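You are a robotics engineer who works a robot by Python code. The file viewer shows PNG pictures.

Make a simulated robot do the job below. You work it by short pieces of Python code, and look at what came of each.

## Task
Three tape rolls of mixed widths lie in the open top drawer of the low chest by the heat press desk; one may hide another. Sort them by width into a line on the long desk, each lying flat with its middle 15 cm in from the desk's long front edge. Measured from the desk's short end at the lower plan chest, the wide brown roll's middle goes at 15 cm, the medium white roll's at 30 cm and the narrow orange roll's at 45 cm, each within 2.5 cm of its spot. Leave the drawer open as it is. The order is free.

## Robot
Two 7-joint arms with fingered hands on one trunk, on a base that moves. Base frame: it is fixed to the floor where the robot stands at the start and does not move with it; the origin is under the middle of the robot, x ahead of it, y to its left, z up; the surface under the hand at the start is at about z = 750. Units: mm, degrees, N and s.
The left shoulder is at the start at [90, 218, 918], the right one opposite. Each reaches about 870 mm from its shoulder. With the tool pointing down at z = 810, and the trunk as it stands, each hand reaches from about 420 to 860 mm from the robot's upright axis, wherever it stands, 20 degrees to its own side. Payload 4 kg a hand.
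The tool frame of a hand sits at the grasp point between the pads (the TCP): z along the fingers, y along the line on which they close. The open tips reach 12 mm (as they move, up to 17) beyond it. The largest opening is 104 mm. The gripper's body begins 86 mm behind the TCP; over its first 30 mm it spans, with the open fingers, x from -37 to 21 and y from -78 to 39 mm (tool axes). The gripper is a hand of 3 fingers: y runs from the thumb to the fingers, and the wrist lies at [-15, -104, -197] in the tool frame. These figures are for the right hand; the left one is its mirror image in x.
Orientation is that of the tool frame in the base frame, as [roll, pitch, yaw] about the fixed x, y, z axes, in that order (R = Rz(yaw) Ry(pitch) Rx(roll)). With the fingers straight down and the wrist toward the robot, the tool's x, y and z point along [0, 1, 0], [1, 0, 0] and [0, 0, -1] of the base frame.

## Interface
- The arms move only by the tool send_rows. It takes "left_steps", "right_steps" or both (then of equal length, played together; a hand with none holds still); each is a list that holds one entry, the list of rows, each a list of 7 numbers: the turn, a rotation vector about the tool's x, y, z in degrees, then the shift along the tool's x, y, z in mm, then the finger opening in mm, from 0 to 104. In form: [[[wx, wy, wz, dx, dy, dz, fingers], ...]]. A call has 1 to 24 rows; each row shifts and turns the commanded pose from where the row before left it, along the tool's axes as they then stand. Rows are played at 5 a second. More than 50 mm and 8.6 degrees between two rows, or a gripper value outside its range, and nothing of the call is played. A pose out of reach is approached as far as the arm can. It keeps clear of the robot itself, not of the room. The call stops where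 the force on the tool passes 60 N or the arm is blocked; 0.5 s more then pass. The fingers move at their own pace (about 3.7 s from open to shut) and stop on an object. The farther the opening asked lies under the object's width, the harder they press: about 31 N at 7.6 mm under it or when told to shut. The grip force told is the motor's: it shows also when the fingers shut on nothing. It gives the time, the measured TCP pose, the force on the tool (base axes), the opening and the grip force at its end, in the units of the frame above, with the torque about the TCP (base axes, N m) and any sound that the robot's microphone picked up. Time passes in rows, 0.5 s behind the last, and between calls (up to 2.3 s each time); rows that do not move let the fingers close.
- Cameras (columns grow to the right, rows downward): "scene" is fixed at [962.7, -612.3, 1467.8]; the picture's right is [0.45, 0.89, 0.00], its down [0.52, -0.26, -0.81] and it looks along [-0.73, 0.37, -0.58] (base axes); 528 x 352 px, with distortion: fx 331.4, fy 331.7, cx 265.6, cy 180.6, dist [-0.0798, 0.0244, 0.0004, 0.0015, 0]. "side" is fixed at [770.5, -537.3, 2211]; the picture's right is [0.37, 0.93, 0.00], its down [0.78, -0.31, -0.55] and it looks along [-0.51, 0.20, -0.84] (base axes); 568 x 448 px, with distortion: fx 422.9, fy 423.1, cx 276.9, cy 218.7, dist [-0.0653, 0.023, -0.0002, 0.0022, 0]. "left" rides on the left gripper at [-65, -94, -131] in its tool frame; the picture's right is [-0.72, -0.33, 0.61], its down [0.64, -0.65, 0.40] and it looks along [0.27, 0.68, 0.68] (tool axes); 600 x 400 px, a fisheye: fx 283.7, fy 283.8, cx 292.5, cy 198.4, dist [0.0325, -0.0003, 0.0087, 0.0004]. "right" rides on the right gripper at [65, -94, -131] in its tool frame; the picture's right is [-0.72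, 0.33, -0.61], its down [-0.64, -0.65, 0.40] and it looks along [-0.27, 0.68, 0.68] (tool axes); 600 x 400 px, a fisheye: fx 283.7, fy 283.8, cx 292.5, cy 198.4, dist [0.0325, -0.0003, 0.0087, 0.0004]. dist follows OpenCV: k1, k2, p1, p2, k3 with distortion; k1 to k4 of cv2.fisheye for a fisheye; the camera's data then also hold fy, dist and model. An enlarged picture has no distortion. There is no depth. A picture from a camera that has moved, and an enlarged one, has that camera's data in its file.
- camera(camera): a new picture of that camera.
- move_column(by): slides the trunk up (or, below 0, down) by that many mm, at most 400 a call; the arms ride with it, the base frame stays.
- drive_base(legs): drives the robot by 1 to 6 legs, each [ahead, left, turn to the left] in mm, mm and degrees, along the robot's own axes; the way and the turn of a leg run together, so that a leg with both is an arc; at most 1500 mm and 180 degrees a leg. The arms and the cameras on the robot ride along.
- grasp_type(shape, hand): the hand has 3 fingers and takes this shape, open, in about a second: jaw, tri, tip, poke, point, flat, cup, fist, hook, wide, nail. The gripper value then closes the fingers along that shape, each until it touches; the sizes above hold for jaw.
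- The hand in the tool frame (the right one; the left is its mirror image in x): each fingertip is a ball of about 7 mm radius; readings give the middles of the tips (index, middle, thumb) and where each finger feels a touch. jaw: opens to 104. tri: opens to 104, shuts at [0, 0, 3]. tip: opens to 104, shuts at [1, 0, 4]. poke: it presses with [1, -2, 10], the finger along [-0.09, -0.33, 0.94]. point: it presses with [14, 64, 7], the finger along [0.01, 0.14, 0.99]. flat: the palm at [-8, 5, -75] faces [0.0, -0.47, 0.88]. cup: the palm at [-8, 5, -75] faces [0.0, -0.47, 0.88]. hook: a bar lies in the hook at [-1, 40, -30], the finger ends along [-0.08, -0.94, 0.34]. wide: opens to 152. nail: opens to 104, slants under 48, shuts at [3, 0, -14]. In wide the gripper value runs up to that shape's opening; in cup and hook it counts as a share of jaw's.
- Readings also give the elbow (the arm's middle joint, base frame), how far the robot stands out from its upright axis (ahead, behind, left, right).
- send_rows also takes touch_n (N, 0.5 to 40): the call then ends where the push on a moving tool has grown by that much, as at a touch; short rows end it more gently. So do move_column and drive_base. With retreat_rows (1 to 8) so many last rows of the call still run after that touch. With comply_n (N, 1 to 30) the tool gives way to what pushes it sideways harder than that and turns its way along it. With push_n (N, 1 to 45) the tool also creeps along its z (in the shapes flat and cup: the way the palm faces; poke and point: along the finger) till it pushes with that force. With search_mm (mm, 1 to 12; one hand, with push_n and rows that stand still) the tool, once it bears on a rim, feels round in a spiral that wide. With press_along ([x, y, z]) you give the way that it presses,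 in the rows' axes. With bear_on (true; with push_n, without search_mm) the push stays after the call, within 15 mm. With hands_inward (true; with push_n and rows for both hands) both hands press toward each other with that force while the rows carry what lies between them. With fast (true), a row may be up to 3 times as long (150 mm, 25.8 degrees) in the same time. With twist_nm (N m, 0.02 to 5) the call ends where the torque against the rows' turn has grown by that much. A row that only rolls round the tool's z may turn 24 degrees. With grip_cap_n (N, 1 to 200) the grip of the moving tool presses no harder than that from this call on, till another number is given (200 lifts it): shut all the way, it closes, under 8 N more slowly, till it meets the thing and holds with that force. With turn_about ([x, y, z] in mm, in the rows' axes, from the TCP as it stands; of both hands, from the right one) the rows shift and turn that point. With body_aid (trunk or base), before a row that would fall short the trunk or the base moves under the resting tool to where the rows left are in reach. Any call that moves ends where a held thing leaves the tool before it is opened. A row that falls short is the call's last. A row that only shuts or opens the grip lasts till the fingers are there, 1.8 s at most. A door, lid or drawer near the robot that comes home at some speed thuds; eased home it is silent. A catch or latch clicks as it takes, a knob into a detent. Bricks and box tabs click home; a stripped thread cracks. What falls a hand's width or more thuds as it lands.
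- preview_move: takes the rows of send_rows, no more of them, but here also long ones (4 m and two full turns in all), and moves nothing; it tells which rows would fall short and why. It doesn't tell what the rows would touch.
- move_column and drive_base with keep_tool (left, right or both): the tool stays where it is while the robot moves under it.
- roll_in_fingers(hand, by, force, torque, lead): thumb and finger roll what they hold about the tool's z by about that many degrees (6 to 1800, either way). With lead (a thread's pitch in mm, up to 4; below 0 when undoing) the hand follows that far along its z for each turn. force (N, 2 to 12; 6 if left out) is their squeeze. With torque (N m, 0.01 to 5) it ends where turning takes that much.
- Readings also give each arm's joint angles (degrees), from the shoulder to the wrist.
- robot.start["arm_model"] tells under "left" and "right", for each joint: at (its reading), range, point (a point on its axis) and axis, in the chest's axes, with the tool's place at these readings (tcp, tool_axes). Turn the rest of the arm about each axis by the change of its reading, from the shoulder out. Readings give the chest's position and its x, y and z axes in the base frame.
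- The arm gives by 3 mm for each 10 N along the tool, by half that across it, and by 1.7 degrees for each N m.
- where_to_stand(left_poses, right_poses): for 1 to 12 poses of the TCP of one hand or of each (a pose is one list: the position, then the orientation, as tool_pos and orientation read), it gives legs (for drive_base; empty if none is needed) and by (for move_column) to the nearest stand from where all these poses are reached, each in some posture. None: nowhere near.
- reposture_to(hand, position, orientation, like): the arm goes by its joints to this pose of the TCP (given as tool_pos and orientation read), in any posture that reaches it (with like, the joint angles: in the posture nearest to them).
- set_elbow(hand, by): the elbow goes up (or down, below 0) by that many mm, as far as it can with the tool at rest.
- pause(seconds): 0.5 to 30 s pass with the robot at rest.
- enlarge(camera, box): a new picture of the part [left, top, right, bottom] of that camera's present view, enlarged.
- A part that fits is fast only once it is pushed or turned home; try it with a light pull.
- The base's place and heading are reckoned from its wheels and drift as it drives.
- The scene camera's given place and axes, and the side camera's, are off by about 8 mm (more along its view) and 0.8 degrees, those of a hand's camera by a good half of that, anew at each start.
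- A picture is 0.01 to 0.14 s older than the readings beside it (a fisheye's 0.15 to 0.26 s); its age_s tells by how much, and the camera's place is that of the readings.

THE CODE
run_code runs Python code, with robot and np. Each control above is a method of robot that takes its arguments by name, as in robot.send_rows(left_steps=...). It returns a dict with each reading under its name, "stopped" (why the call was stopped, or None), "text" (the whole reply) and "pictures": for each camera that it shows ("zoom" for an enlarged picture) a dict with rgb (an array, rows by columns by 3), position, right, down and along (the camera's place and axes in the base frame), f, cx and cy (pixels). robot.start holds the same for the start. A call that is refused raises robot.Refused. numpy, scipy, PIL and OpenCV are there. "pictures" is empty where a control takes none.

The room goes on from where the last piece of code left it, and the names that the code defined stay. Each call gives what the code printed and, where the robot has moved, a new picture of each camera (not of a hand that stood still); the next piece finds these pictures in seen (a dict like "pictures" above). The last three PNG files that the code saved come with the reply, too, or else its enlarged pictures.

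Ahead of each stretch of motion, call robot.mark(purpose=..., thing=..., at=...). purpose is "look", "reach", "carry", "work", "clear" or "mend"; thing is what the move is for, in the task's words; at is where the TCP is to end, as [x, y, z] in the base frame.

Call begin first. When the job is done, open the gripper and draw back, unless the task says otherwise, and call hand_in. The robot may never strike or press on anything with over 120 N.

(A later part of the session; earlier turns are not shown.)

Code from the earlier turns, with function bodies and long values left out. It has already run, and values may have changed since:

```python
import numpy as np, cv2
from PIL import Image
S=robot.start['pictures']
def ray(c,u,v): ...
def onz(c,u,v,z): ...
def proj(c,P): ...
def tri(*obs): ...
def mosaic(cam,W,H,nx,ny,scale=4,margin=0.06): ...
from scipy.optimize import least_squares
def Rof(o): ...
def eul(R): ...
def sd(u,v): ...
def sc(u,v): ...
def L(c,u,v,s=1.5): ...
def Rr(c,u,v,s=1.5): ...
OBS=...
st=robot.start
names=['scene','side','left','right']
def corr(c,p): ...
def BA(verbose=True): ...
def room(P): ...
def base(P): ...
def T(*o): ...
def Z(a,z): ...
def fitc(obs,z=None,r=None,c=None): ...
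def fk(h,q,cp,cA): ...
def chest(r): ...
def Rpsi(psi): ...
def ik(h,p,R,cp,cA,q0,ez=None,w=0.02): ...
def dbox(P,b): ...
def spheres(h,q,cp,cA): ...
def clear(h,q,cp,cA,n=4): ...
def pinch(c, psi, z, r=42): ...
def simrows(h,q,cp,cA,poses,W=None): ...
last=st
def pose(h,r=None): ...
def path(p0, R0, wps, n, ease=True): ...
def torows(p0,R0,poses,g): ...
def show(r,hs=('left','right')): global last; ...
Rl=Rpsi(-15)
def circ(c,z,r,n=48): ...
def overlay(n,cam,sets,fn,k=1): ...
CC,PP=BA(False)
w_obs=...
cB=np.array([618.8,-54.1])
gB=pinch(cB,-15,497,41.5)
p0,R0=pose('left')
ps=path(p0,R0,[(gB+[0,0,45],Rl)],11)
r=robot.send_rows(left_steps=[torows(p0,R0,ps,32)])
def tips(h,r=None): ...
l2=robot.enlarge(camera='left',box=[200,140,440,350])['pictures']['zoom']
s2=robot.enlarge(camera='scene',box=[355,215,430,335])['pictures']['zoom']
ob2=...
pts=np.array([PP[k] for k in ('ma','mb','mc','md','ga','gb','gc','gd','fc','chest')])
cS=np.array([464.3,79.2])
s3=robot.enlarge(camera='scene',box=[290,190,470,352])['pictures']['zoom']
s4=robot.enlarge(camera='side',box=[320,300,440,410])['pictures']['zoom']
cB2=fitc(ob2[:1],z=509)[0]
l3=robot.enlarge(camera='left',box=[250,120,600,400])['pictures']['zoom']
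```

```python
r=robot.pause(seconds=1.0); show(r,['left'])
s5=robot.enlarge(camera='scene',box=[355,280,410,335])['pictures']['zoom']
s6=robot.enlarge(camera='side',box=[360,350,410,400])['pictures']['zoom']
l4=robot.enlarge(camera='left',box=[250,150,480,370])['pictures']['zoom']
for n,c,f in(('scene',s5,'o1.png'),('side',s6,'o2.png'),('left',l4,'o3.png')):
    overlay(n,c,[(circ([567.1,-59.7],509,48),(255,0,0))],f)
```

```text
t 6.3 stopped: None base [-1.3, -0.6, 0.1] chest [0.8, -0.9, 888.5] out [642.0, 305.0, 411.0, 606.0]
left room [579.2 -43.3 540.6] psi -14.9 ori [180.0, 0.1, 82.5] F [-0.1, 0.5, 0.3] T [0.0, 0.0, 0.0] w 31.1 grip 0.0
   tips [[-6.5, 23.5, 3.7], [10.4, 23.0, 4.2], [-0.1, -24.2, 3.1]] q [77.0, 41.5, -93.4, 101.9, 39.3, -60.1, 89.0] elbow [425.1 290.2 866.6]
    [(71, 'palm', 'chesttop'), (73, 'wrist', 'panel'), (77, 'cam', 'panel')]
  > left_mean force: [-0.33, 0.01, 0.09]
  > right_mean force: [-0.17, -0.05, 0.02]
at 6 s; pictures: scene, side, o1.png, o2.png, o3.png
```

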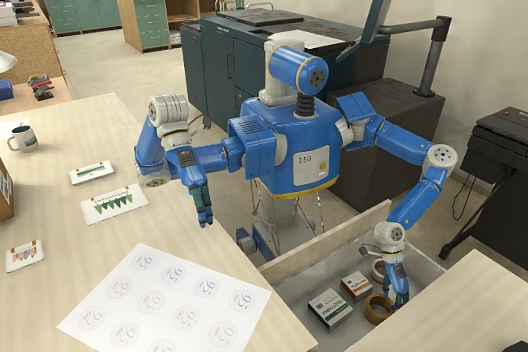

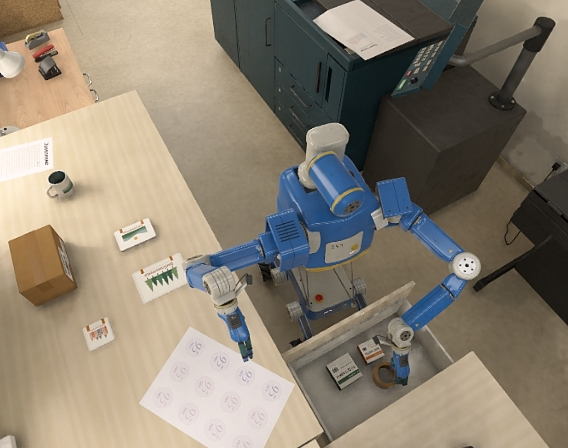

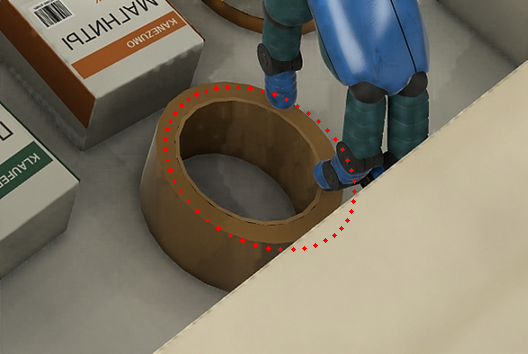

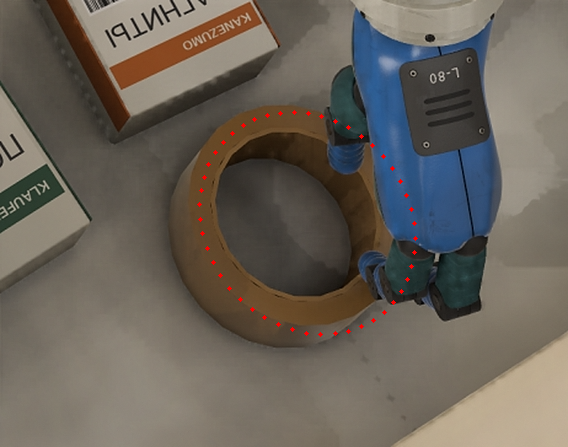

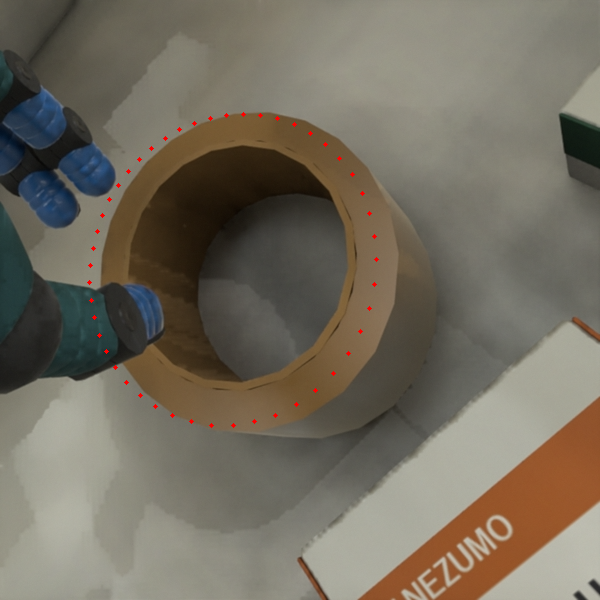

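```python
ob3=[('left',l4,[(270,112),(315,126),(360,157),(395,222),(393,290),(360,355),(300,410),(240,431),(180,424),(130,383),(103,290),(108,230),(145,167),(205,122)]),
     ('scene',s5,[(225,82),(185,92),(164,125),(171,170),(205,214),(255,240),(295,242),(315,125)]),
     ('side',s6,[(280,105),(235,117),(202,160),(196,215),(220,278),(265,315),(315,325),(358,310)])]
print(fitc(ob3)); 
for o in ob3: print(o[0],fitc([o],z=509))
p,R=pose('left')
def tl(*o):
    P,e=tri(*[(corr(a[1],CC[a[0]]),a[2],a[3]) for a in o]); return R.T@(P-p),np.round(e,1)
print('idx tip',tl(L(l4,95,175),('scene',s5,327,173)))
print('idx DIP',tl(L(l4,62,137),('scene',s5,339,177)))
print('idx PIP',tl(L(l4,8,78),('scene',s5,360,163)))
print('thumb IP',tl(L(l4,118,322),('scene',s5,280,58)))
print('thumb MP',tl(L(l4,22,335),('scene',s5,287,-5)))
```

```text
(array([562.6, -62. ]), np.float64(510.8), np.float64(47.1), 1.29)
left (array([563. , -62.4]), 509, np.float64(48.0), 1.06)
scene (array([563.2, -59.9]), 509, np.float64(46.8), 1.17)
side (array([562.4, -61. ]), 509, np.float64(47.3), 0.8)
idx tip (array([-6.7, 22.4,  2.1]), array([0.3, 0.3]))
idx DIP (array([ -8.7,  31.9, -10.2]), array([1.1, 1.1]))
idx PIP (array([-11.1,  40.7, -34.8]), array([0.1, 0.1]))
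thumb IP (array([ -3. , -32.6, -17.4]), array([2.6, 2.6]))
thumb MP (array([ -2. , -42.8, -53.9]), array([4.2, 4.2]))
at 6 s; pictures: none, as the robot has not moved
```

```python
cB=np.array([563,-61.8]); gB=pinch(cB,-15,496,-41.3)
robot.mark(purpose='reach',thing='wide brown roll',at=gB.round(1).tolist())
p0,R0=pose('left')
ps=path(p0,R0,[(gB+[-3,3,30],Rl),(gB+[0,0,18],Rl),(gB,Rl)],7)
rows=torows(p0,R0,ps,32)
r=robot.send_rows(left_steps=[rows],touch_n=6); show(r,['left'])
if not r['stopped']:
    r=robot.send_rows(left_steps=[[[0,0,0,0,0,0,0]]]); show(r,['left'])
```

```text
t 9.6 stopped: None base [-1.3, -0.6, 0.1] chest [1.8, -2.0, 888.9] out [669.0, 305.0, 375.0, 606.0]
left room [603.8 -72.6 497.1] psi -14.9 ori [180.0, 0.0, 82.5] F [0.6, 0.3, -0.1] T [0.0, 0.05, -0.03] w 31.1 grip 0.1
   tips [[-6.5, 23.5, 3.7], [10.4, 23.0, 4.2], [-0.1, -24.2, 3.1]] q [74.3, 33.0, -94.5, 88.7, 38.0, -55.5, 87.4] elbow [430.4 250.1 840. ]
    [(81, 'fore', 'panel'), (83, 'palm', 'mag'), (86, 'flange', 'mag')]
  > left joints allow a turn about the tool's z of: [40.0, -100.0]
t 11.3 stopped: None base [-1.3, -0.6, 0.1] chest [1.7, -2.1, 888.8] out [658.0, 305.0, 375.0, 606.0]
left room [603.6 -72.9 497.2] psi -14.9 ori [179.9, 0.1, 82.5] F [-0.2, -0.7, -0.2] T [-0.02, -0.04, 0.0] w 3.6 grip 29.9
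   tips [[-6.2, 7.4, 3.9], [10.1, 8.0, 3.6], [0.3, -14.4, 2.4]] q [74.3, 33.0, -94.5, 88.8, 37.9, -55.5, 87.5] elbow [431.  250.6 836.6]
    [(80, 'fore', 'panel'), (83, 'palm', 'mag'), (86, 'flange', 'mag')]
  > left_mean force: [0.25, 0.05, 0.09]
  > left_touch: [[-4.6, 3.4, 4.8], [9.2, 4.3, 3.9], [1.3, -9.2, 3.0]]
  > right_mean force: [-0.06, 0.19, 0.16]
  > left joints allow a turn about the tool's z of: [40.0, -100.0]
at 11 s; pictures: scene, left, side
```

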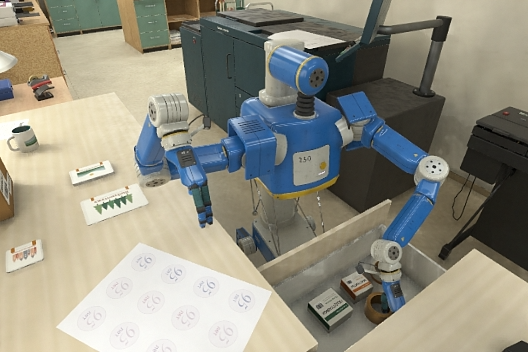

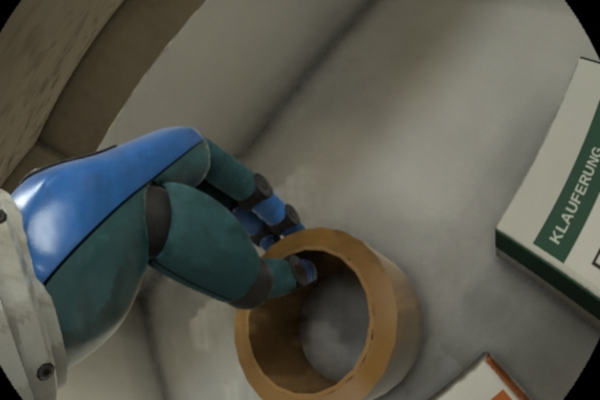

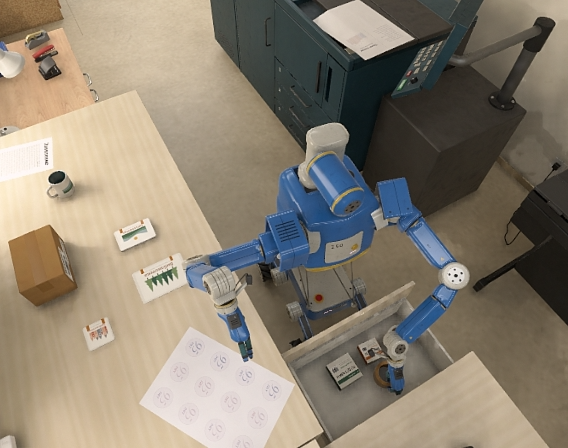

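```python
SP={'brown':np.array([-1067.,-573]),'white':np.array([-917.,-573]),'orange':np.array([-767.,-573])}
robot.mark(purpose='carry',thing='wide brown roll',at=base([*SP['brown'],786]).round(1).tolist())
p0,R0=pose('left'); gB_act=(p0.copy(),R0.copy())
l5=robot.enlarge(camera='left',box=[220,190,440,400])['pictures']['zoom']
ps=path(p0,R0,[(p0+[0,0,40],Rl),(p0+base([-8,4,95]),Rl)],6)
r=robot.send_rows(left_steps=[torows(p0,R0,ps,0)]); show(r,['left'])
l6=robot.enlarge(camera='left',box=[220,190,440,400])['pictures']['zoom']
s7=robot.enlarge(camera='scene',box=[355,255,420,330])['pictures']['zoom']
```

```text
t 13.2 stopped: None base [-1.3, -0.6, 0.1] chest [2.6, -2.0, 883.7] out [648.0, 305.0, 392.0, 606.0]
left room [594.5 -67.8 591.4] psi -15.4 ori [-179.8, -0.6, 82.0] F [0.2, 0.3, -1.5] T [-0.01, -0.03, 0.01] w 2.2 grip 31.0
   tips [[-6.8, 5.4, 3.8], [10.1, 7.5, 3.9], [0.3, -14.4, 2.4]] q [83.5, 40.4, -91.0, 100.0, 48.2, -62.2, 84.3] elbow [433.7 269.9 899.5]
    [(25, 'palm', 'chesttop'), (81, 'flange', 'chesttop'), (99, 'cam', 'panel')]
  > left_touch: [[-5.3, 3.0, 4.1], [11.4, 2.6, 3.8], [1.1, -9.0, 3.3]]
  > left joints allow a turn about the tool's z of: [40.0, -130.0]
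at 13 s; pictures: scene, left, side, 090_zoom.png, 092_zoom.png, 093_zoom.png
```

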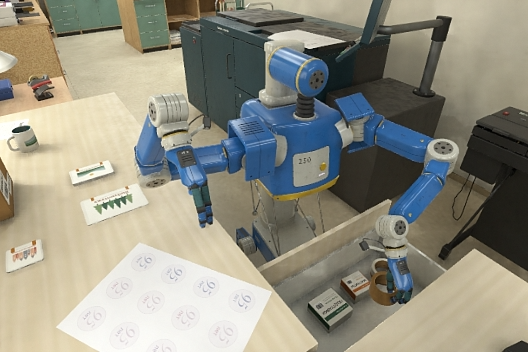

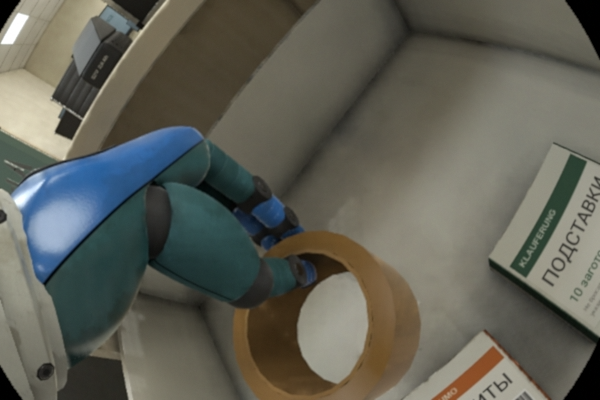

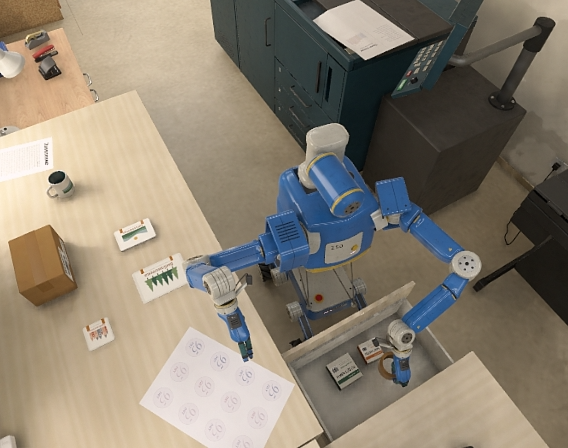

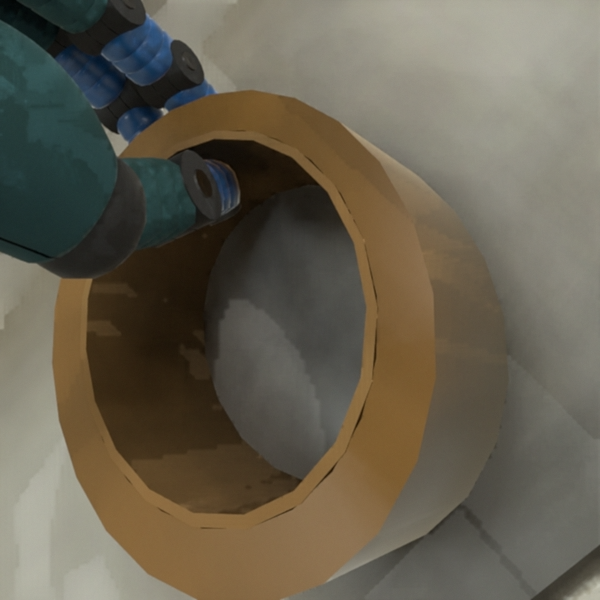

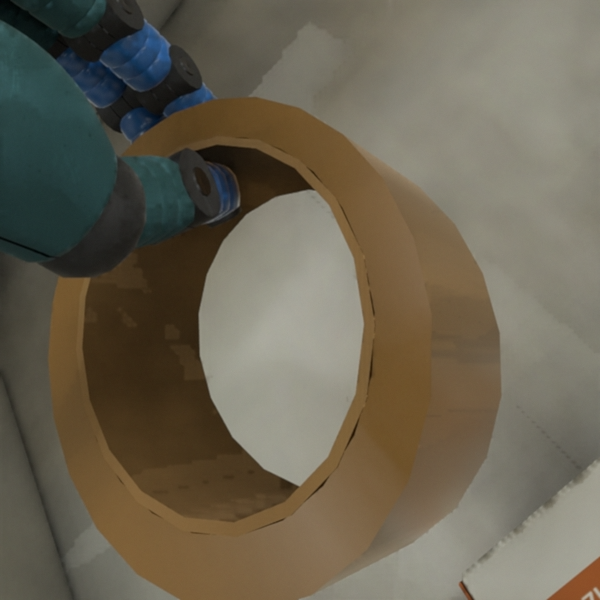

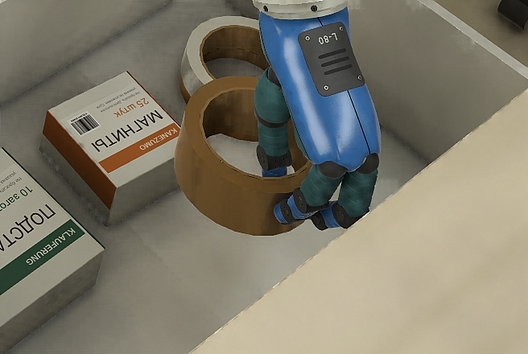

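```python
cp,cA=chest(last)
pl,RL=pose('left'); pr,RR=pose('right')
PSI=105; gS=pinch(cS,PSI,476,40.5); Rs=Rpsi(PSI)
wl=[(base([565,-45,680]),Rl),(base([535,60,830]),Rpsi(-20)),(base([480,300,890]),Rpsi(-25))]
psl=path(pl,RL,wl,20)
for (p,R),q in list(zip(psl,simrows('left',last['left_joint angles'],cp,cA,psl)))[1::3]:
    print('L',room(p),q.round(),room(fk('left',q,cp,cA)[2][3]).round(),clear('left',q,cp,cA,2))
wr=[(base([440,-250,900]),Rpsi(55)),(base([478,35,780]),Rs)]
psr=path(pr,RR,wr,20)+path(*wr[-1],[(gS,Rs)],10)
for (p,R),q in list(zip(psr,simrows('right',last['right_joint angles'],cp,cA,psr)))[2::3]:
    print('R',room(p),q.round(),room(fk('right',q,cp,cA)[2][3]).round(),clear('right',q,cp,cA,2))
for ez in (840,870):
  for q0 in ([78,22,-100,79,125,-35,-65.],[78,22,-100,79,-55,35,115.]):
    qf,e=ik('right',gS,Rs,cp,cA,np.array(q0),ez); print('final',qf.round(),clear('right',qf,cp,cA,4))
    up=simrows('right',qf,cp,cA,path(gS,Rs,[(base([482,35,760]),Rs)],10)); print('  pre',up[-1].round(),room(fk('right',up[-1],cp,cA)[2][3]).round())
```

```text
L [582.2 -61.4 625.7] [ 86.  43. -89. 105.  51. -65.  84.] [431. 282. 917.] [(29, 'palm', 'chesttop'), (98, 'flange', 'chesttop')]
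L [559.2 -35.3 704.2] [ 92.  53. -85. 115.  60. -69.  82.] [413. 319. 964.] [(70, 'palm', 'chesttop'), (142, 'cam', 'panel')]
L [545.9  11.3 784.5] [ 97.  65. -80. 120.  72. -70.  72.] [ 376.  370. 1005.] [(136, 'palm', 'chesttop'), (207, 'cam', 'panel')]
L [532.2  70.6 835.5] [ 99.  78. -76. 124.  82. -69.  60.] [ 326.  422. 1021.] [(187, 'palm', 'chesttop'), (245, 'upper', 'panel')]
L [514.9 141.8 864.9] [ 99.  92. -73. 126.  92. -68.  46.] [ 261.  469. 1022.] [(221, 'palm', 'chesttop'), (250, 'upper', 'panel')]
L [495.7 227.4 884.8] [ 98. 108. -72. 126. 103. -66.  27.] [ 180.  501. 1013.] [(250, 'palm', 'chesttop'), (250, 'upper', 'panel')]
L [480. 300. 890.] [ 97. 119. -74. 122. 111. -66.  10.] [ 121.  511. 1004.] [(250, 'upper', 'panel'), (280, 'palm', 'chesttop')]
R [ 346.6 -468.9  958.8] [ -5.  96.  50. 106. 106. -94.   9.] [  13. -548.  939.] [(114, 'upper', 'desk'), (124, 'elbow', 'desk')]
R [ 396.2 -383.6  938.5] [ -6. 110.  37. 108. 123. -74.  -4.] [  28. -529. 1007.] [(145, 'upper', 'desk'), (192, 'elbow', 'desk')]
R [ 430.9 -294.5  913.3] [-19. 128.  38. 107. 145. -58. -27.] [  66. -484. 1081.] [(173, 'upper', 'desk'), (246, 'palm', 'desk')]
R [ 446.7 -200.9  883.9] [-33. 141.  48. 105. 158. -52. -44.] [ 127. -442. 1109.] [(182, 'upper', 'desk'), (248, 'palm', 'panel')]
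R [ 459.6 -104.8  845.8] [-49. 147.  64. 100. 160. -51. -54.] [ 180. -427. 1091.] [(185, 'upper', 'desk'), (240, 'palm', 'panel')]
R [472.6  -6.5 800.5] [-66. 147.  82.  94. 150. -53. -57.] [ 206. -442. 1048.] [(180, 'upper', 'desk'), (233, 'elbow', 'desk')]
R [477.8  35.3 763.9] [-66. 147.  81.  94. 151. -51. -63.] [ 206. -442. 1048.] [(180, 'upper', 'desk'), (233, 'elbow', 'desk')]
R [476.8  36.9 663.8] [-66. 147.  72.  98. 154. -39. -72.] [ 207. -445. 1044.] [(179, 'upper', 'desk'), (186, 'cam', 'panel')]
R [475.6  38.7 556.5] [-66. 147.  63. 101. 162. -26. -86.] [ 207. -447. 1040.] [(134, 'cam', 'panel'), (148, 'palm', 'chesttop')]
R [474.8  40.1 476. ] [-66. 147.  60. 102. 164. -18. -95.] [ 207. -448. 1038.] [(114, 'cam', 'panel'), (130, 'palm', 'chesttop')]
final [  80.   23. -102.   77.  129.  -36.  -69.] [(41, 'palm', 'mag'), (42, 'cam', 'front'), (52, 'palm', 'lwall'), (53, 'cam', 'panel')]
  pre [105.  39. -90.  91. 140. -54. -56.] [ 350. -327. 1011.]
final [  80.   23. -102.   77.  -51.   36.  111.] [(41, 'palm', 'mag'), (42, 'cam', 'front'), (52, 'palm', 'lwall'), (53, 'cam', 'panel')]
  pre [105.  39. -91.  91. -40.  54. 124.] [ 350. -327. 1011.]
final [  86.   21. -111.   77.  145.  -32.  -79.] [(41, 'palm', 'mag'), (42, 'cam', 'front'), (52, 'palm', 'lwall'), (53, 'cam', 'panel')]
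  pre [ 114.   38. -103.   91.  155.  -49.  -66.] [ 339. -308. 1050.]
final [  86.   21. -111.   77.  -35.   32.  101.] [(41, 'palm', 'mag'), (42, 'cam', 'front'), (52, 'palm', 'lwall'), (53, 'cam', 'panel')]
  pre [ 114.   38. -103.   91.  -25.   49.  114.] [ 339. -308. 1050.]
at 13 s; pictures: none, as the robot has not moved
```

```python
wl=[(base([572,-45,690]),Rl),(base([570,50,825]),Rpsi(-15)),(base([570,270,880]),Rpsi(-12))]
psl=path(pl,RL,wl,16); ql=simrows('left',last['left_joint angles'],cp,cA,psl)
for (p,R),q in list(zip(psl,ql))[0::3]:
    print('L',room(p),q.round(),room(fk('left',q,cp,cA)[2][3]).round(),clear('left',q,cp,cA,2))
print(robot.preview_move(left_steps=[torows(pl,RL,psl,0)])['text'])
preS=base([484,35,760])
qf,e=ik('right',gS,Rs,cp,cA,np.array([78,22,-100,79,125,-35,-65.]),850)
qpreS=simrows('right',qf,cp,cA,path(gS,Rs,[(preS,Rs)],10))[-1]; print(qf.round(),qpreS.round(),clear('right',qf,cp,cA,8))
qs=np.array(last['right_joint angles'])
for t in np.linspace(0,1,9):
    q=qs+(qpreS-qs)*t; a,b,pts,_=fk('right',q,cp,cA); print(room(a),eul(b),room(pts[3]),clear('right',q,cp,cA,2))
```

```text
L [590.1 -66.1 606.7] [ 85.  41. -90. 102.  50. -63.  84.] [433. 273. 905.] [(23, 'palm', 'chesttop'), (86, 'flange', 'chesttop')]
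L [571.3 -42.7 696.6] [ 92.  51. -86. 111.  59. -68.  82.] [418. 309. 959.] [(55, 'palm', 'chesttop'), (139, 'flange', 'chesttop')]
L [569.6  11.4 791.3] [ 98.  63. -80. 115.  72. -71.  71.] [ 382.  361. 1005.] [(130, 'palm', 'chesttop'), (208, 'flange', 'chesttop')]
L [569.7  86.5 842.6] [ 99.  76. -77. 117.  81. -71.  60.] [ 333.  416. 1020.] [(177, 'palm', 'chesttop'), (237, 'palm', 'case')]
L [569.6 183.3 872. ] [ 98.  91. -75. 116.  89. -70.  45.] [ 269.  466. 1019.] [(205, 'palm', 'chesttop'), (250, 'upper', 'panel')]
L [570. 270. 880.] [ 96. 101. -75. 113.  95. -67.  31.] [ 216.  492. 1012.] [(225, 'palm', 'chesttop'), (249, 'upper', 'panel')]
every row is in reach
left fingertips at the last pose, as now bent (base frame): [[535.0, 336.0, 874.0], [537.0, 353.0, 874.0], [515.0, 343.0, 875.0]]
[  82.   22. -105.   77.  134.  -35.  -72.] [107.  38. -94.  90. 145. -52. -59.] [(41, 'palm', 'mag'), (42, 'cam', 'front'), (52, 'palm', 'lwall'), (53, 'cam', 'panel'), (53, 'flange', 'mag'), (60, 'fore', 'panel'), (68, 'palm', 'front'), (70, 'cam', 'mag')]
[ 303.8 -528.6  971.2] [180.    0.   90.1] [   4.2 -550.3  913. ] [(98, 'elbow', 'desk'), (99, 'upper', 'desk')]
[ 355.6 -498.5  925. ] [178.1  -7.6 106.3] [  38.7 -553.9  875. ] [(60, 'elbow', 'desk'), (73, 'upper', 'desk')]
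[ 413.3 -437.9  892.3] [172.8 -13.2 124.6] [  89.2 -549.5  847.8] [(33, 'elbow', 'desk'), (46, 'upper', 'desk')]
[ 463.7 -350.6  874.8] [166.1 -15.3 143.7] [ 150.  -534.9  836.7] [(22, 'elbow', 'desk'), (35, 'upper', 'desk')]
[ 495.3 -246.5  867. ] [161.  -14.3 161.7] [ 213.1 -509.2  844.3] [(29, 'elbow', 'desk'), (42, 'upper', 'desk')]
[ 503.3 -140.   858.2] [159.5 -11.4 177.1] [ 270.6 -472.9  870.6] [(56, 'elbow', 'desk'), (69, 'upper', 'desk')]
[493.4 -47.8 837.8] [ 162.3   -8.1 -171. ] [ 315.1 -427.6  912.5] [(97, 'elbow', 'desk'), (110, 'upper', 'desk')]
[480.5  14.3 802.1] [ 169.2   -4.6 -162.6] [ 341.7 -376.1  965.2] [(155, 'elbow', 'desk'), (165, 'upper', 'desk')]
[484.  35. 760.] [ 180.     0.  -157.6] [ 347.5 -321.4 1023. ] [(152, 'palm', 'panel'), (187, 'palm', 'chesttop')]
at 13 s; pictures: scene, side
```

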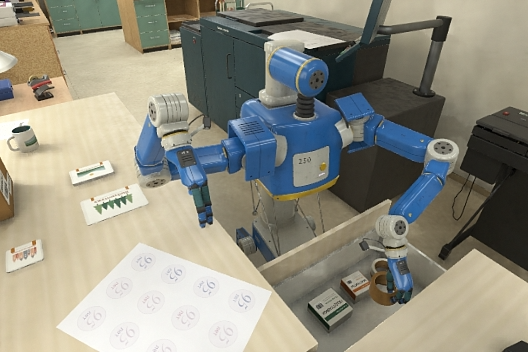

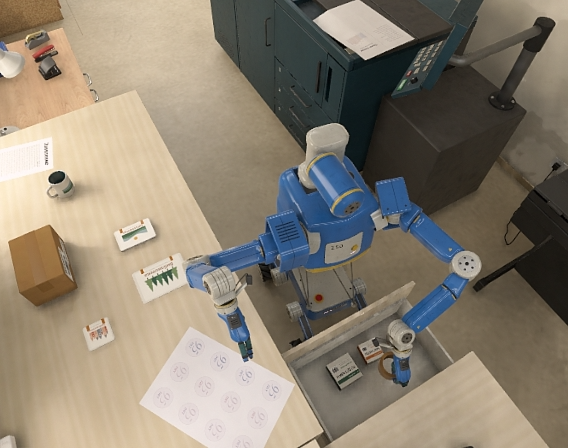

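```python
for P_,ps_ in (([470,-330,930],25),([520,-330,930],25),([520,-300,920],40),([550,-300,930],45),([500,-350,930],45),([480,-250,920],20),([520,-220,910],50)):
    psr=path(pr,RR,[(base(P_),Rpsi(ps_))],16); qq=simrows('right',last['right_joint angles'],cp,cA,psr); q1=qq[-1]
    c1=min(clear('right',q,cp,cA,1)[0] for q in qq)
    mid=[q1+(qpreS-q1)*t for t in np.linspace(0,1,11)]
    c2=min(clear('right',q,cp,cA,1)[0] for q in mid)
    tc=np.array([room(fk('right',q,cp,cA)[0]) for q in mid])
    print(P_,ps_,q1.round(),c1,c2,tc[[3,5,7]].round().tolist())
```

```text
[470, -330, 930] 25 [-22. 130.  40. 101. 133. -57.  -5.] (100, 'elbow', 'desk') (73, 'elbow', 'desk') [[475.0, -422.0, 905.0], [526.0, -328.0, 858.0], [546.0, -149.0, 832.0]]
[520, -330, 930] 25 [-32. 138.  44.  90. 140. -54. -12.] (101, 'elbow', 'desk') (74, 'elbow', 'desk') [[481.0, -484.0, 921.0], [534.0, -397.0, 854.0], [566.0, -191.0, 826.0]]
[520, -300, 920] 40 [-36. 141.  46.  88. 150. -56. -30.] (100, 'elbow', 'desk') (74, 'elbow', 'desk') [[477.0, -482.0, 931.0], [528.0, -408.0, 860.0], [566.0, -201.0, 828.0]]
[550, -300, 930] 45 [-43. 147.  50.  76. 157. -61. -40.] (101, 'elbow', 'desk') (76, 'elbow', 'desk') [[472.0, -527.0, 955.0], [522.0, -464.0, 864.0], [577.0, -239.0, 825.0]]
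[500, -350, 930] 45 [-34. 137.  42.  84. 155. -63. -42.] (100, 'elbow', 'desk') (70, 'elbow', 'desk') [[466.0, -493.0, 912.0], [525.0, -403.0, 846.0], [563.0, -195.0, 822.0]]
[480, -250, 920] 20 [-24. 138.  46. 107. 128. -50.  14.] (100, 'elbow', 'desk') (83, 'elbow', 'desk') [[476.0, -406.0, 935.0], [522.0, -339.0, 880.0], [547.0, -162.0, 843.0]]
[520, -220, 910] 50 [-40. 147.  53.  90. 154. -53. -34.] (100, 'elbow', 'desk') (80, 'elbow', 'desk') [[481.0, -460.0, 961.0], [523.0, -415.0, 884.0], [567.0, -212.0, 841.0]]
at 13 s; pictures: none, as the robot has not moved
```

```python
for P_,ps_ in (([335,-495,965],0),([350,-470,960],5),([370,-450,960],8),([340,-450,965],0),([380,-420,955],12)):
    psr=path(pr,RR,[(base(P_),Rpsi(ps_))],16); qq=simrows('right',last['right_joint angles'],cp,cA,psr); q1=qq[-1]
    mid=[q1+(qpreS-q1)*t for t in np.linspace(0,1,11)]
    c2=min(clear('right',q,cp,cA,1)[0] for q in mid)
    tc=np.array([room(fk('right',q,cp,cA)[0]) for q in mid])
    print(P_,ps_,q1.round(),c2,tc[[1,3,5,7]].round().tolist())
```

```text
[335, -495, 965] 0 [ -6.  94.  54. 105. 101. -98.  12.] (31, 'elbow', 'desk') [[366.0, -478.0, 931.0], [442.0, -388.0, 883.0], [497.0, -240.0, 864.0], [501.0, -82.0, 844.0]]
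[350, -470, 960] 5 [ -6.  97.  50. 106. 105. -94.  11.] (36, 'elbow', 'desk') [[376.0, -457.0, 929.0], [445.0, -376.0, 883.0], [496.0, -235.0, 864.0], [501.0, -82.0, 843.0]]
[370, -450, 960] 8 [ -6. 101.  47. 106. 109. -88.  10.] (47, 'elbow', 'desk') [[390.0, -445.0, 931.0], [450.0, -376.0, 885.0], [501.0, -242.0, 862.0], [507.0, -88.0, 840.0]]
[340, -450, 965] 0 [ -6.  97.  53. 111. 104. -96.  20.] (38, 'elbow', 'desk') [[365.0, -439.0, 935.0], [432.0, -364.0, 891.0], [483.0, -229.0, 870.0], [491.0, -79.0, 847.0]]
[380, -420, 955] 12 [ -6. 104.  44. 108. 112. -83.  10.] (52, 'elbow', 'desk') [[396.0, -421.0, 931.0], [450.0, -365.0, 888.0], [499.0, -239.0, 863.0], [506.0, -89.0, 840.0]]
at 13 s; pictures: none, as the robot has not moved
```

```python
psr=path(pr,RR,[(base([380,-425,965]),Rpsi(10))],16)
wl=[(base([570,-48,670]),Rl),(base([570,50,825]),Rpsi(-15)),(base([580,270,875]),Rpsi(-10))]
psl=path(pl,RL,wl,16)
robot.mark(purpose='carry',thing='wide brown roll',at=wl[-1][0].round(1).tolist())
r=robot.send_rows(left_steps=[torows(pl,RL,psl,0)],right_steps=[torows(pr,RR,psr,28)]); show(r)
q1=np.array(last['right_joint angles']); cp,cA=chest(last)
mid=[q1+(qpreS-q1)*t for t in np.linspace(0,1,11)]
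print(min(clear('right',q,cp,cA,1)[0] for q in mid),np.array([room(fk('right',q,cp,cA)[0]) for q in mid])[1::2].round().tolist())
```

```text
t 17.6 stopped: None base [-1.3, -0.6, 0.1] chest [2.0, -0.2, 891.1] out [587.0, 305.0, 591.0, 603.0]
left room [579.8 268.2 875.4] psi -9.7 ori [-179.9, 0.4, 87.7] F [-0.3, -0.7, -0.9] T [0.0, -0.06, 0.03] w 0.5 grip 31.4
   tips [[-7.2, 5.6, 3.3], [12.7, 5.9, 5.0], [0.1, -14.1, 3.3]] q [92.1, 100.3, -72.9, 112.5, 93.0, -66.8, 34.5] elbow [ 221.4  492.2 1014.3]
    [(221, 'palm', 'chesttop'), (254, 'upper', 'panel'), (296, 'flange', 'chesttop')]
right room [ 378.7 -423.5  966.3] psi 9.9 ori [179.8, 0.4, 107.3] F [-0.3, 0.4, -0.8] T [0.01, 0.01, -0.03] w 28.7 grip 0.1
   tips [[5.6, 21.6, 4.5], [-10.6, 21.2, 3.6], [-0.1, -21.7, 3.0]] q [-4.5, 103.9, 44.0, 108.1, 110.7, -84.5, 11.7] elbow [  21.1 -539.5  988.6]
    [(141, 'upper', 'desk'), (174, 'elbow', 'desk'), (191, 'fore', 'desk')]
  > left_touch: [[-6.1, 3.2, 4.4], [10.4, 2.3, 4.5], [0.1, -10.2, 3.3]]
  > left joints allow a turn about the tool's z of: [130.0, -170.0]
  > right joints allow a turn about the tool's z of: [130.0, -100.0]
(62, 'elbow', 'desk') [[394.0, -421.0, 943.0], [450.0, -362.0, 899.0], [498.0, -236.0, 873.0], [505.0, -87.0, 849.0], [484.0, 18.0, 799.0]]
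at 18 s; pictures: scene, right, left, side
```

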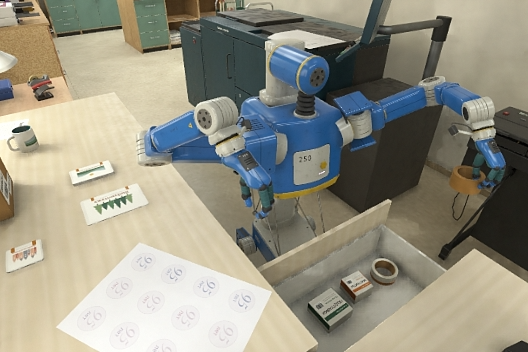

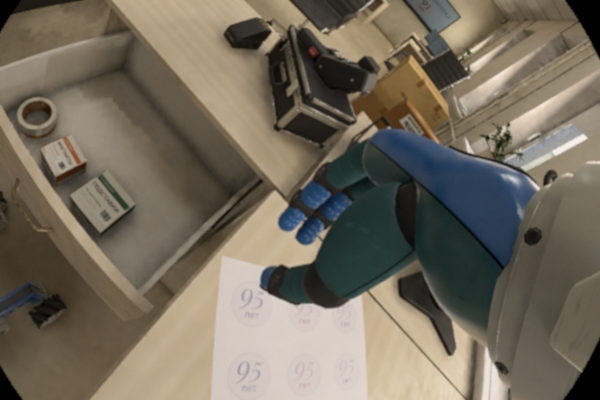

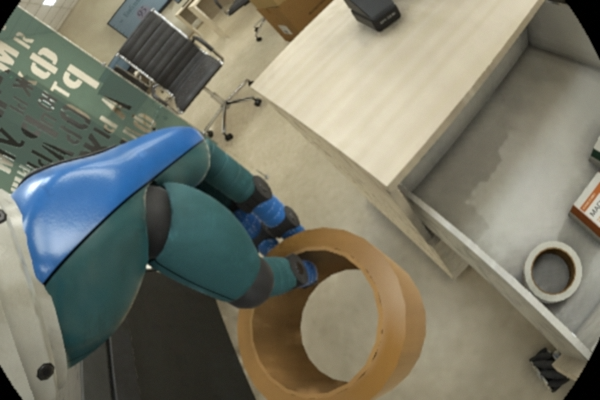

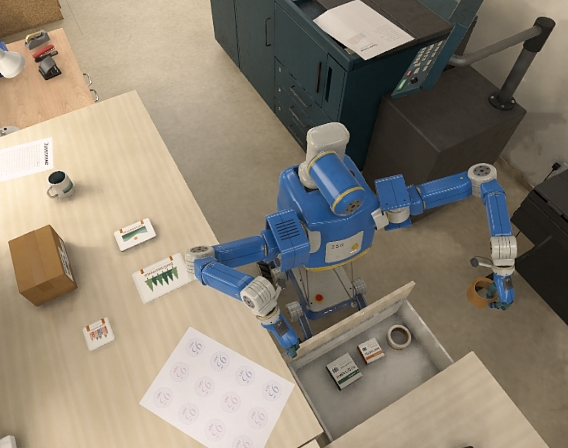

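```python
l7=robot.enlarge(camera='left',box=[220,190,440,400])['pictures']['zoom']
l8=robot.enlarge(camera='left',box=[510,230,595,315])['pictures']['zoom']
r1=robot.enlarge(camera='right',box=[5,80,160,250])['pictures']['zoom']
Image.fromarray(l7['rgb']).save('o1.png')
overlay('left',l8,[(circ(cS,501.5,48),(255,0,0))],'o2.png')
pts=np.array([PP[k] for k in ('ma','mb','mc','md','ga','gb','gc','gd','fc','chest')])
overlay('right',r1,[(pts,(255,0,0)),(circ(cS,501.5,48),(255,0,0))],'o3.png')
```

```text
at 18 s; pictures: o1.png, o2.png, o3.png
```

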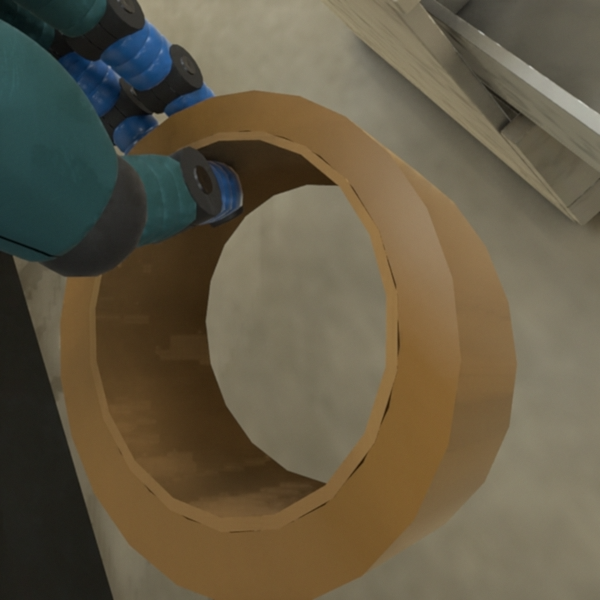

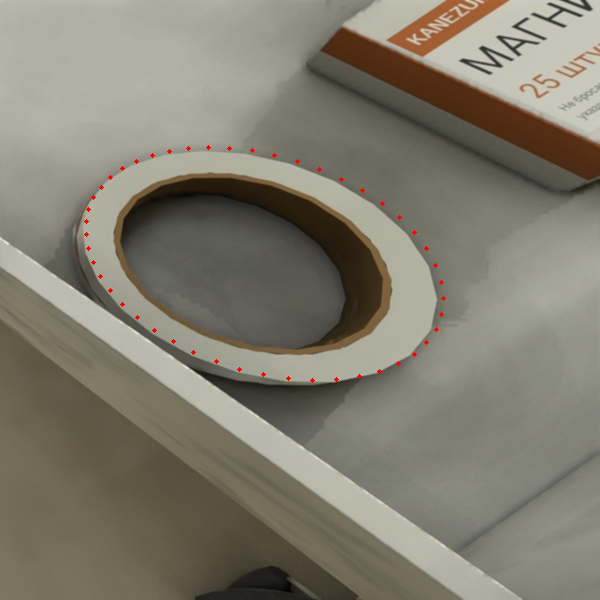

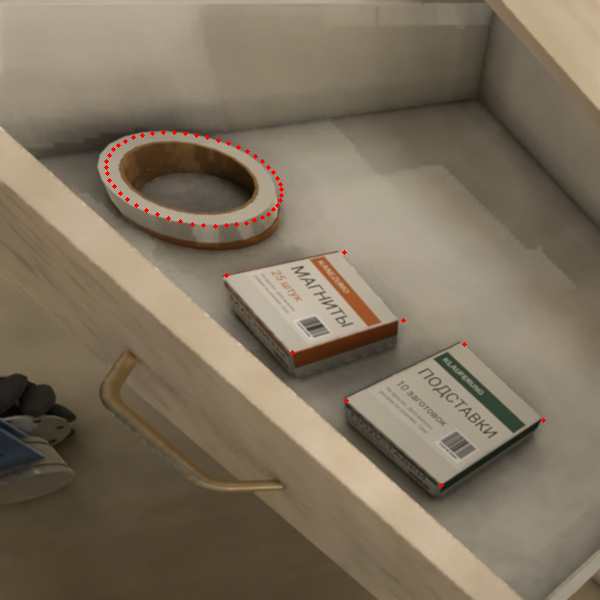

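```python
for k,uv in dict(ma=(222,274),mb=(338,252),mc=(397,320),md=(288,353),ga=(346,397),gb=(459,342),gc=(539,419),gd=(438,485)).items(): OBS[k].append(Rr(r1,*uv,1.5))
robot.mark(purpose='reach',thing='narrow orange roll with the medium white roll on it',at=gS.round(1).tolist())
r=robot.reposture_to(hand='right',position=preS.tolist(),orientation=eul(Rs).tolist(),like=qpreS.tolist()); show(r)
```

```text
t 21.7 stopped: None base [-1.3, -0.6, 0.1] chest [2.6, 2.2, 891.7] out [589.0, 305.0, 592.0, 349.0]
left room [578.9 268.7 875.2] psi -9.7 ori [-179.9, 0.5, 87.7] F [-0.8, 0.4, -0.4] T [-0.01, -0.05, -0.01] w 1.7 grip 30.8
   tips [[-5.0, 5.9, 3.5], [10.2, 8.1, 4.3], [0.7, -13.8, 3.4]] q [96.7, 100.6, -78.0, 112.8, 93.2, -66.0, 34.6] elbow [ 219.6  491.3 1021.2]
    [(221, 'palm', 'chesttop'), (254, 'upper', 'panel'), (296, 'flange', 'chesttop')]
right room [483.9  35.2 759.6] psi 105.0 ori [179.8, -0.4, -157.6] F [0.5, 0.5, -0.2] T [0.0, -0.02, 0.03] w 28.5 grip 0.1
   tips [[5.6, 21.6, 4.5], [-10.6, 21.2, 3.6], [-0.1, -21.7, 3.0]] q [103.1, 38.5, -89.3, 90.6, 138.7, -54.3, -55.3] elbow [ 351.8 -330.8 1007.2]
    [(152, 'palm', 'panel'), (188, 'palm', 'chesttop'), (189, 'cam', 'panel')]
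  > left_touch: [[-5.0, 2.0, 3.5], [9.5, 3.5, 4.8], [1.0, -10.1, 2.7]]
at 22 s; pictures: scene, right, side
```

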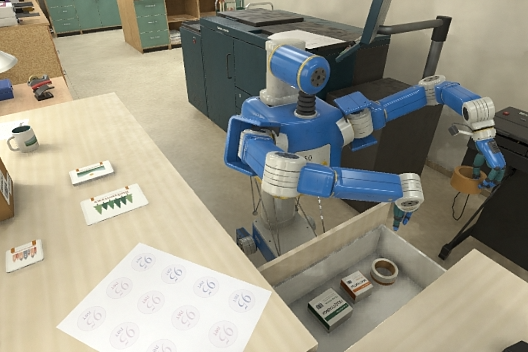

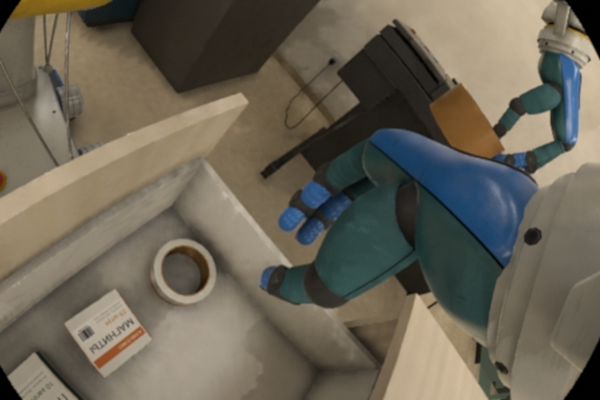

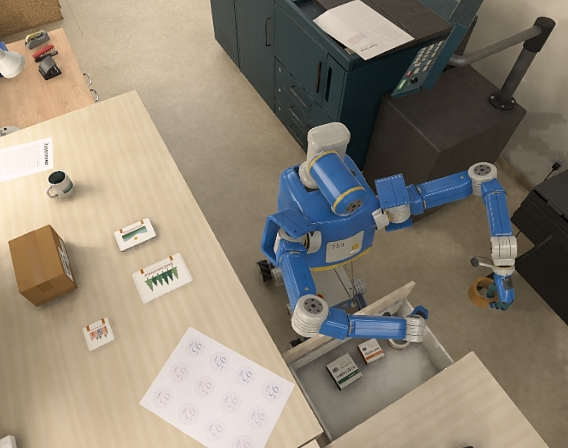

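```python
l9=robot.enlarge(camera='left',box=[220,190,440,400])['pictures']['zoom']
r2=robot.enlarge(camera='right',box=[55,190,240,390])['pictures']['zoom']
r3=robot.enlarge(camera='right',box=[415,60,590,190])['pictures']['zoom']
Image.fromarray(l9['rgb']).save('o1.png')
overlay('right',r2,[(pts,(255,0,0)),(circ(cS,501.5,48),(255,0,0))],'o2.png')
Image.fromarray(r3['rgb']).save('o3.png')
```

```text
at 22 s; pictures: o1.png, o2.png, o3.png
```

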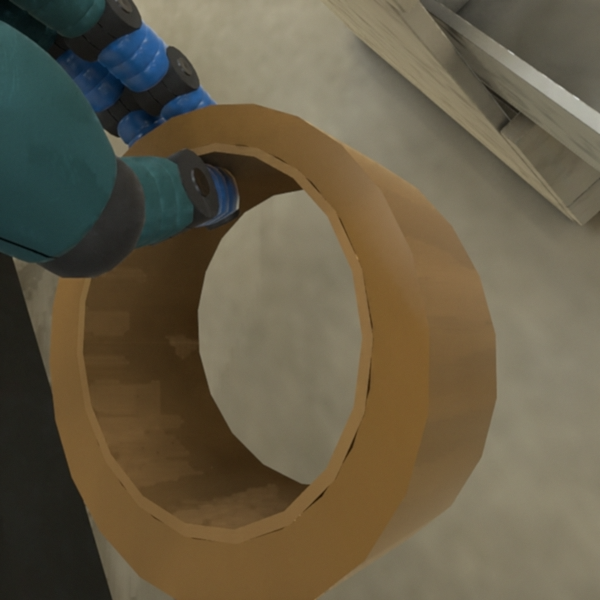

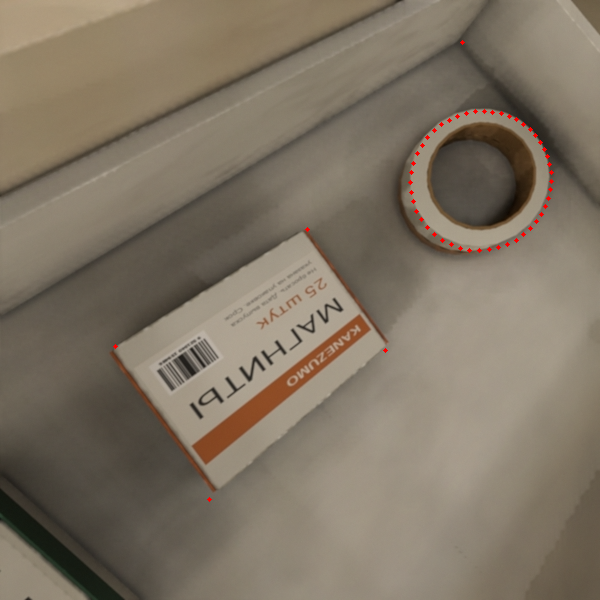

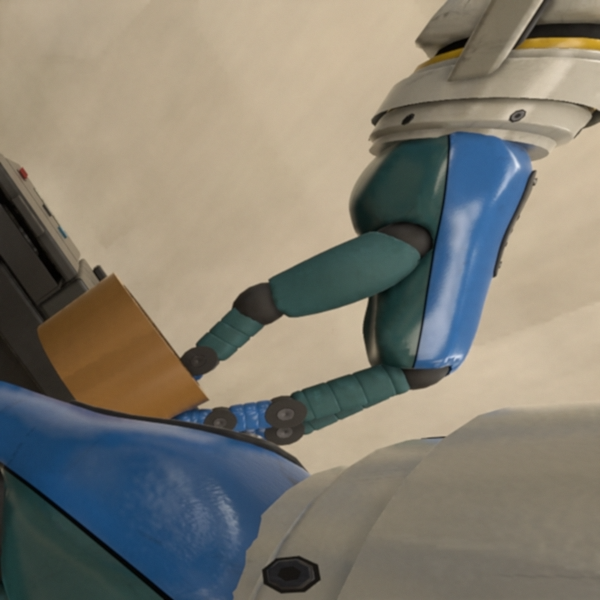

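```python
def toolcam(h,cam):
    # camera dict expressed in the tool frame (fixed mount)
    p,R=pose(h,st); c0=corr(S[h],CC[h]); d=dict(cam)
    d['position']=R.T@(c0['position']-p)
    for k in('right','down','along'): d[k]=R.T@c0[k]
    return d
def inhand(h,cam,rings,x0):
    c=toolcam(h,cam)
    def res(x):
        n=np.array([x[3],x[4],1.]); n/=np.linalg.norm(n); o=[]
        for depth,rad,pts_ in rings:
            C=x[:3]+n*depth
            for u,v in pts_:
                a,d=ray(c,u,v); P=a+d*((C-a)@n)/(d@n); o.append(np.linalg.norm(P-C)-rad)
        return np.array(o)
    s=least_squares(res,x0); x=s.x; n=np.array([x[3],x[4],1.]); n/=np.linalg.norm(n)
    return x[:3],n,float(np.std(s.fun))
D={'l5':(l5,[(250,90),(300,102),(342,122),(385,170),(413,218),(435,290),(437,370),(418,440),(385,510),(330,575),(200,98),(120,156),(60,285),(52,360),(75,470),(115,545)],[(465,235),(497,300),(508,370),(497,440),(465,505)],[(315,185),(270,195),(225,245),(205,320),(215,390),(255,455),(300,478)]),
'l6':(l6,[(243,97),(285,104),(345,137),(395,200),(425,280),(431,350),(415,450),(380,520),(330,578),(190,103),(120,156),(56,285),(49,370),(70,470),(115,555)],[(455,225),(487,285),(501,360),(490,440),(450,510)],[(318,190),(265,200),(218,250),(198,320),(210,400),(250,462),(297,486)]),
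'l7':(l7,[(255,90),(305,97),(345,117),(385,152),(430,215),(455,285),(460,365),(443,450),(405,525),(350,580),(205,98),(128,152),(66,285),(61,360),(85,475),(130,555)],[(470,228),(503,290),(517,365),(503,440),(465,505)],[(325,183),(270,195),(225,245),(205,320),(220,400),(265,460),(320,483)]),
'l9':(l9,[(243,103),(290,113),(340,143),(390,205),(420,280),(428,360),(412,460),(380,535),(325,590),(190,108),(122,156),(58,285),(51,370),(72,480),(118,565)],[(450,222),(483,285),(497,360),(487,440),(450,505)],[(300,190),(262,200),(216,252),(198,325),(210,400),(250,462),(305,485)])}
for k,(c,a,b,d) in D.items():
    C,n,e=inhand('left',c,[(0,48,a),(48,48,b),(48,35.8,d)],[0,-44,-12,0,0])
    print(k,C,np.degrees(n[:2]),'tips below rim',round((np.array([0,-3.5,3.5])-C)@n,1),round(e,2))
for k,uv in dict(ma=(304,229),mb=(385,343),mc=(215,491),md=(116,347)).items(): OBS[k].append(Rr(r2,*uv,2))
OBS['fc'].append(Rr(r2,461,42,3))
CC,PP=BA(False)
for n in names: print(n,np.round(CC[n],2).tolist())
for k in ['dnear','dfar','chest','fc','ma','mb','mc','md']: print(k,room(PP[k]))
w_obs+=[('right',r2,[(480,108),(520,118),(545,148),(551,185),(535,222),(500,245),(465,249),(430,230),(410,190),(418,148),(445,118)]),
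 ('left',l8,[(190,150),(260,157),(340,186),(410,238),(437,295),(415,355),(340,380),(260,378),(150,335),(88,260),(88,200),(130,162)])]
W=fitc(w_obs); print(W,[fitc([o],z=W[1])[0] for o in w_obs])
```

```text
l5 [  5.  -43.4 -14.7] [ 0.  -0.5] tips below rim 17.8 0.47
l6 [  6.6 -43.8 -14.4] [ 0.7 -0.1] tips below rim 17.8 0.37
l7 [  2.6 -45.1 -13.7] [1.7 1.3] tips below rim 18.1 0.46
l9 [  8.2 -44.8 -13.4] [-0.2  1.4] tips below rim 18.0 0.5
scene [-2.12, 9.2, 5.23, 0.19, 0.07, -0.43]
side [5.19, 0.54, -6.26, 0.09, -0.09, -0.21]
left [1.72, 1.84, 3.26, -0.22, 0.22, -0.61]
right [-0.17, -1.34, -5.48, -0.21, 0.44, 0.37]
dnear [ 628.6 -423.   750.2]
dfar [-1220.6  -425.5   750.3]
chest [667.1 184.4 719.8]
fc [367.9 149.3 465.8]
ma [421.4 -16.2 512.5]
mb [499.3 -24.4 510.5]
mc [ 492.1 -103.4  511.4]
md [413.5 -94.1 510.3]
(array([463.5,  81.3]), np.float64(499.0), np.float64(48.5), 1.13) [array([462.4,  81.8]), array([463.5,  81.4]), array([463.8,  79.9]), array([463.2,  80.9]), array([464. ,  81.5]), array([464.6,  82. ])]
at 22 s; pictures: none, as the robot has not moved
```

```python
cS=np.array([464.2,81.0]); gS=pinch(cS,PSI,475,39.5)
robot.mark(purpose='reach',thing='narrow orange roll with the medium white roll on it',at=gS.round(1).tolist())
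p0,R0=pose('right'); cp,cA=chest(last)
ps=path(p0,R0,[(gS+[0,0,50],Rs)],10)
qq=simrows('right',last['right_joint angles'],cp,cA,ps+[(gS,Rs)]); print(qq[-1].round(),clear('right',qq[-1],cp,cA,6))
r=robot.send_rows(right_steps=[torows(p0,R0,ps,28)]); show(r)
r4=robot.enlarge(camera='right',box=[120,150,360,350])['pictures']['zoom']
overlay('right',r4,[(circ(cS,499,48),(255,0,0)),(circ(cS,499,35.8),(0,255,0)),(circ(cS,463,48),(0,0,255)),(tips('right'),(255,255,0)),(tips('right')*[1,1,0]+[0,0,499],(255,0,255))],'o1.png',2)
```

```text
[  78.   22. -101.   77.  127.  -37.  -69.] [(41, 'cam', 'front'), (41, 'palm', 'mag'), (49, 'palm', 'lwall'), (52, 'flange', 'mag'), (53, 'cam', 'panel'), (54, 'fore', 'panel')]
t 24.8 stopped: None base [-1.3, -0.6, 0.1] chest [2.5, 2.2, 891.7] out [587.0, 305.0, 592.0, 324.0]
left room [578.9 268.6 875.5] psi -9.7 ori [-179.9, 0.5, 87.7] F [1.1, 0.1, -1.2] T [-0.01, -0.05, -0.04] w 1.7 grip 30.4
   tips [[-5.0, 5.9, 3.5], [10.0, 6.9, 4.7], [-0.6, -13.7, 2.5]] q [96.7, 100.6, -78.0, 112.8, 93.2, -66.0, 34.6] elbow [ 219.6  491.3 1021.2]
    [(222, 'palm', 'chesttop'), (254, 'upper', 'panel'), (297, 'flange', 'chesttop')]
right room [475.9  42.2 525.8] psi 105.0 ori [-179.6, 0.4, -157.6] F [-0.3, -0.1, 0.5] T [-0.01, -0.01, -0.05] w 28.5 grip 0.2
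   tips [[5.6, 21.6, 4.5], [-10.6, 21.2, 3.6], [-0.1, -21.7, 3.0]] q [83.4, 26.1, -99.8, 83.3, 126.5, -37.5, -63.7] elbow [ 374.6 -302.   876.2]
    [(48, 'palm', 'lwall'), (51, 'cam', 'panel'), (62, 'cam', 'front')]
  > left_touch: [[-5.7, 1.8, 4.6], [10.3, 2.7, 3.9], [-0.3, -10.3, 3.3]]
  > right joints allow a turn about the tool's z of: [50.0, -120.0]
at 25 s; pictures: scene, right, side, o1.png
```

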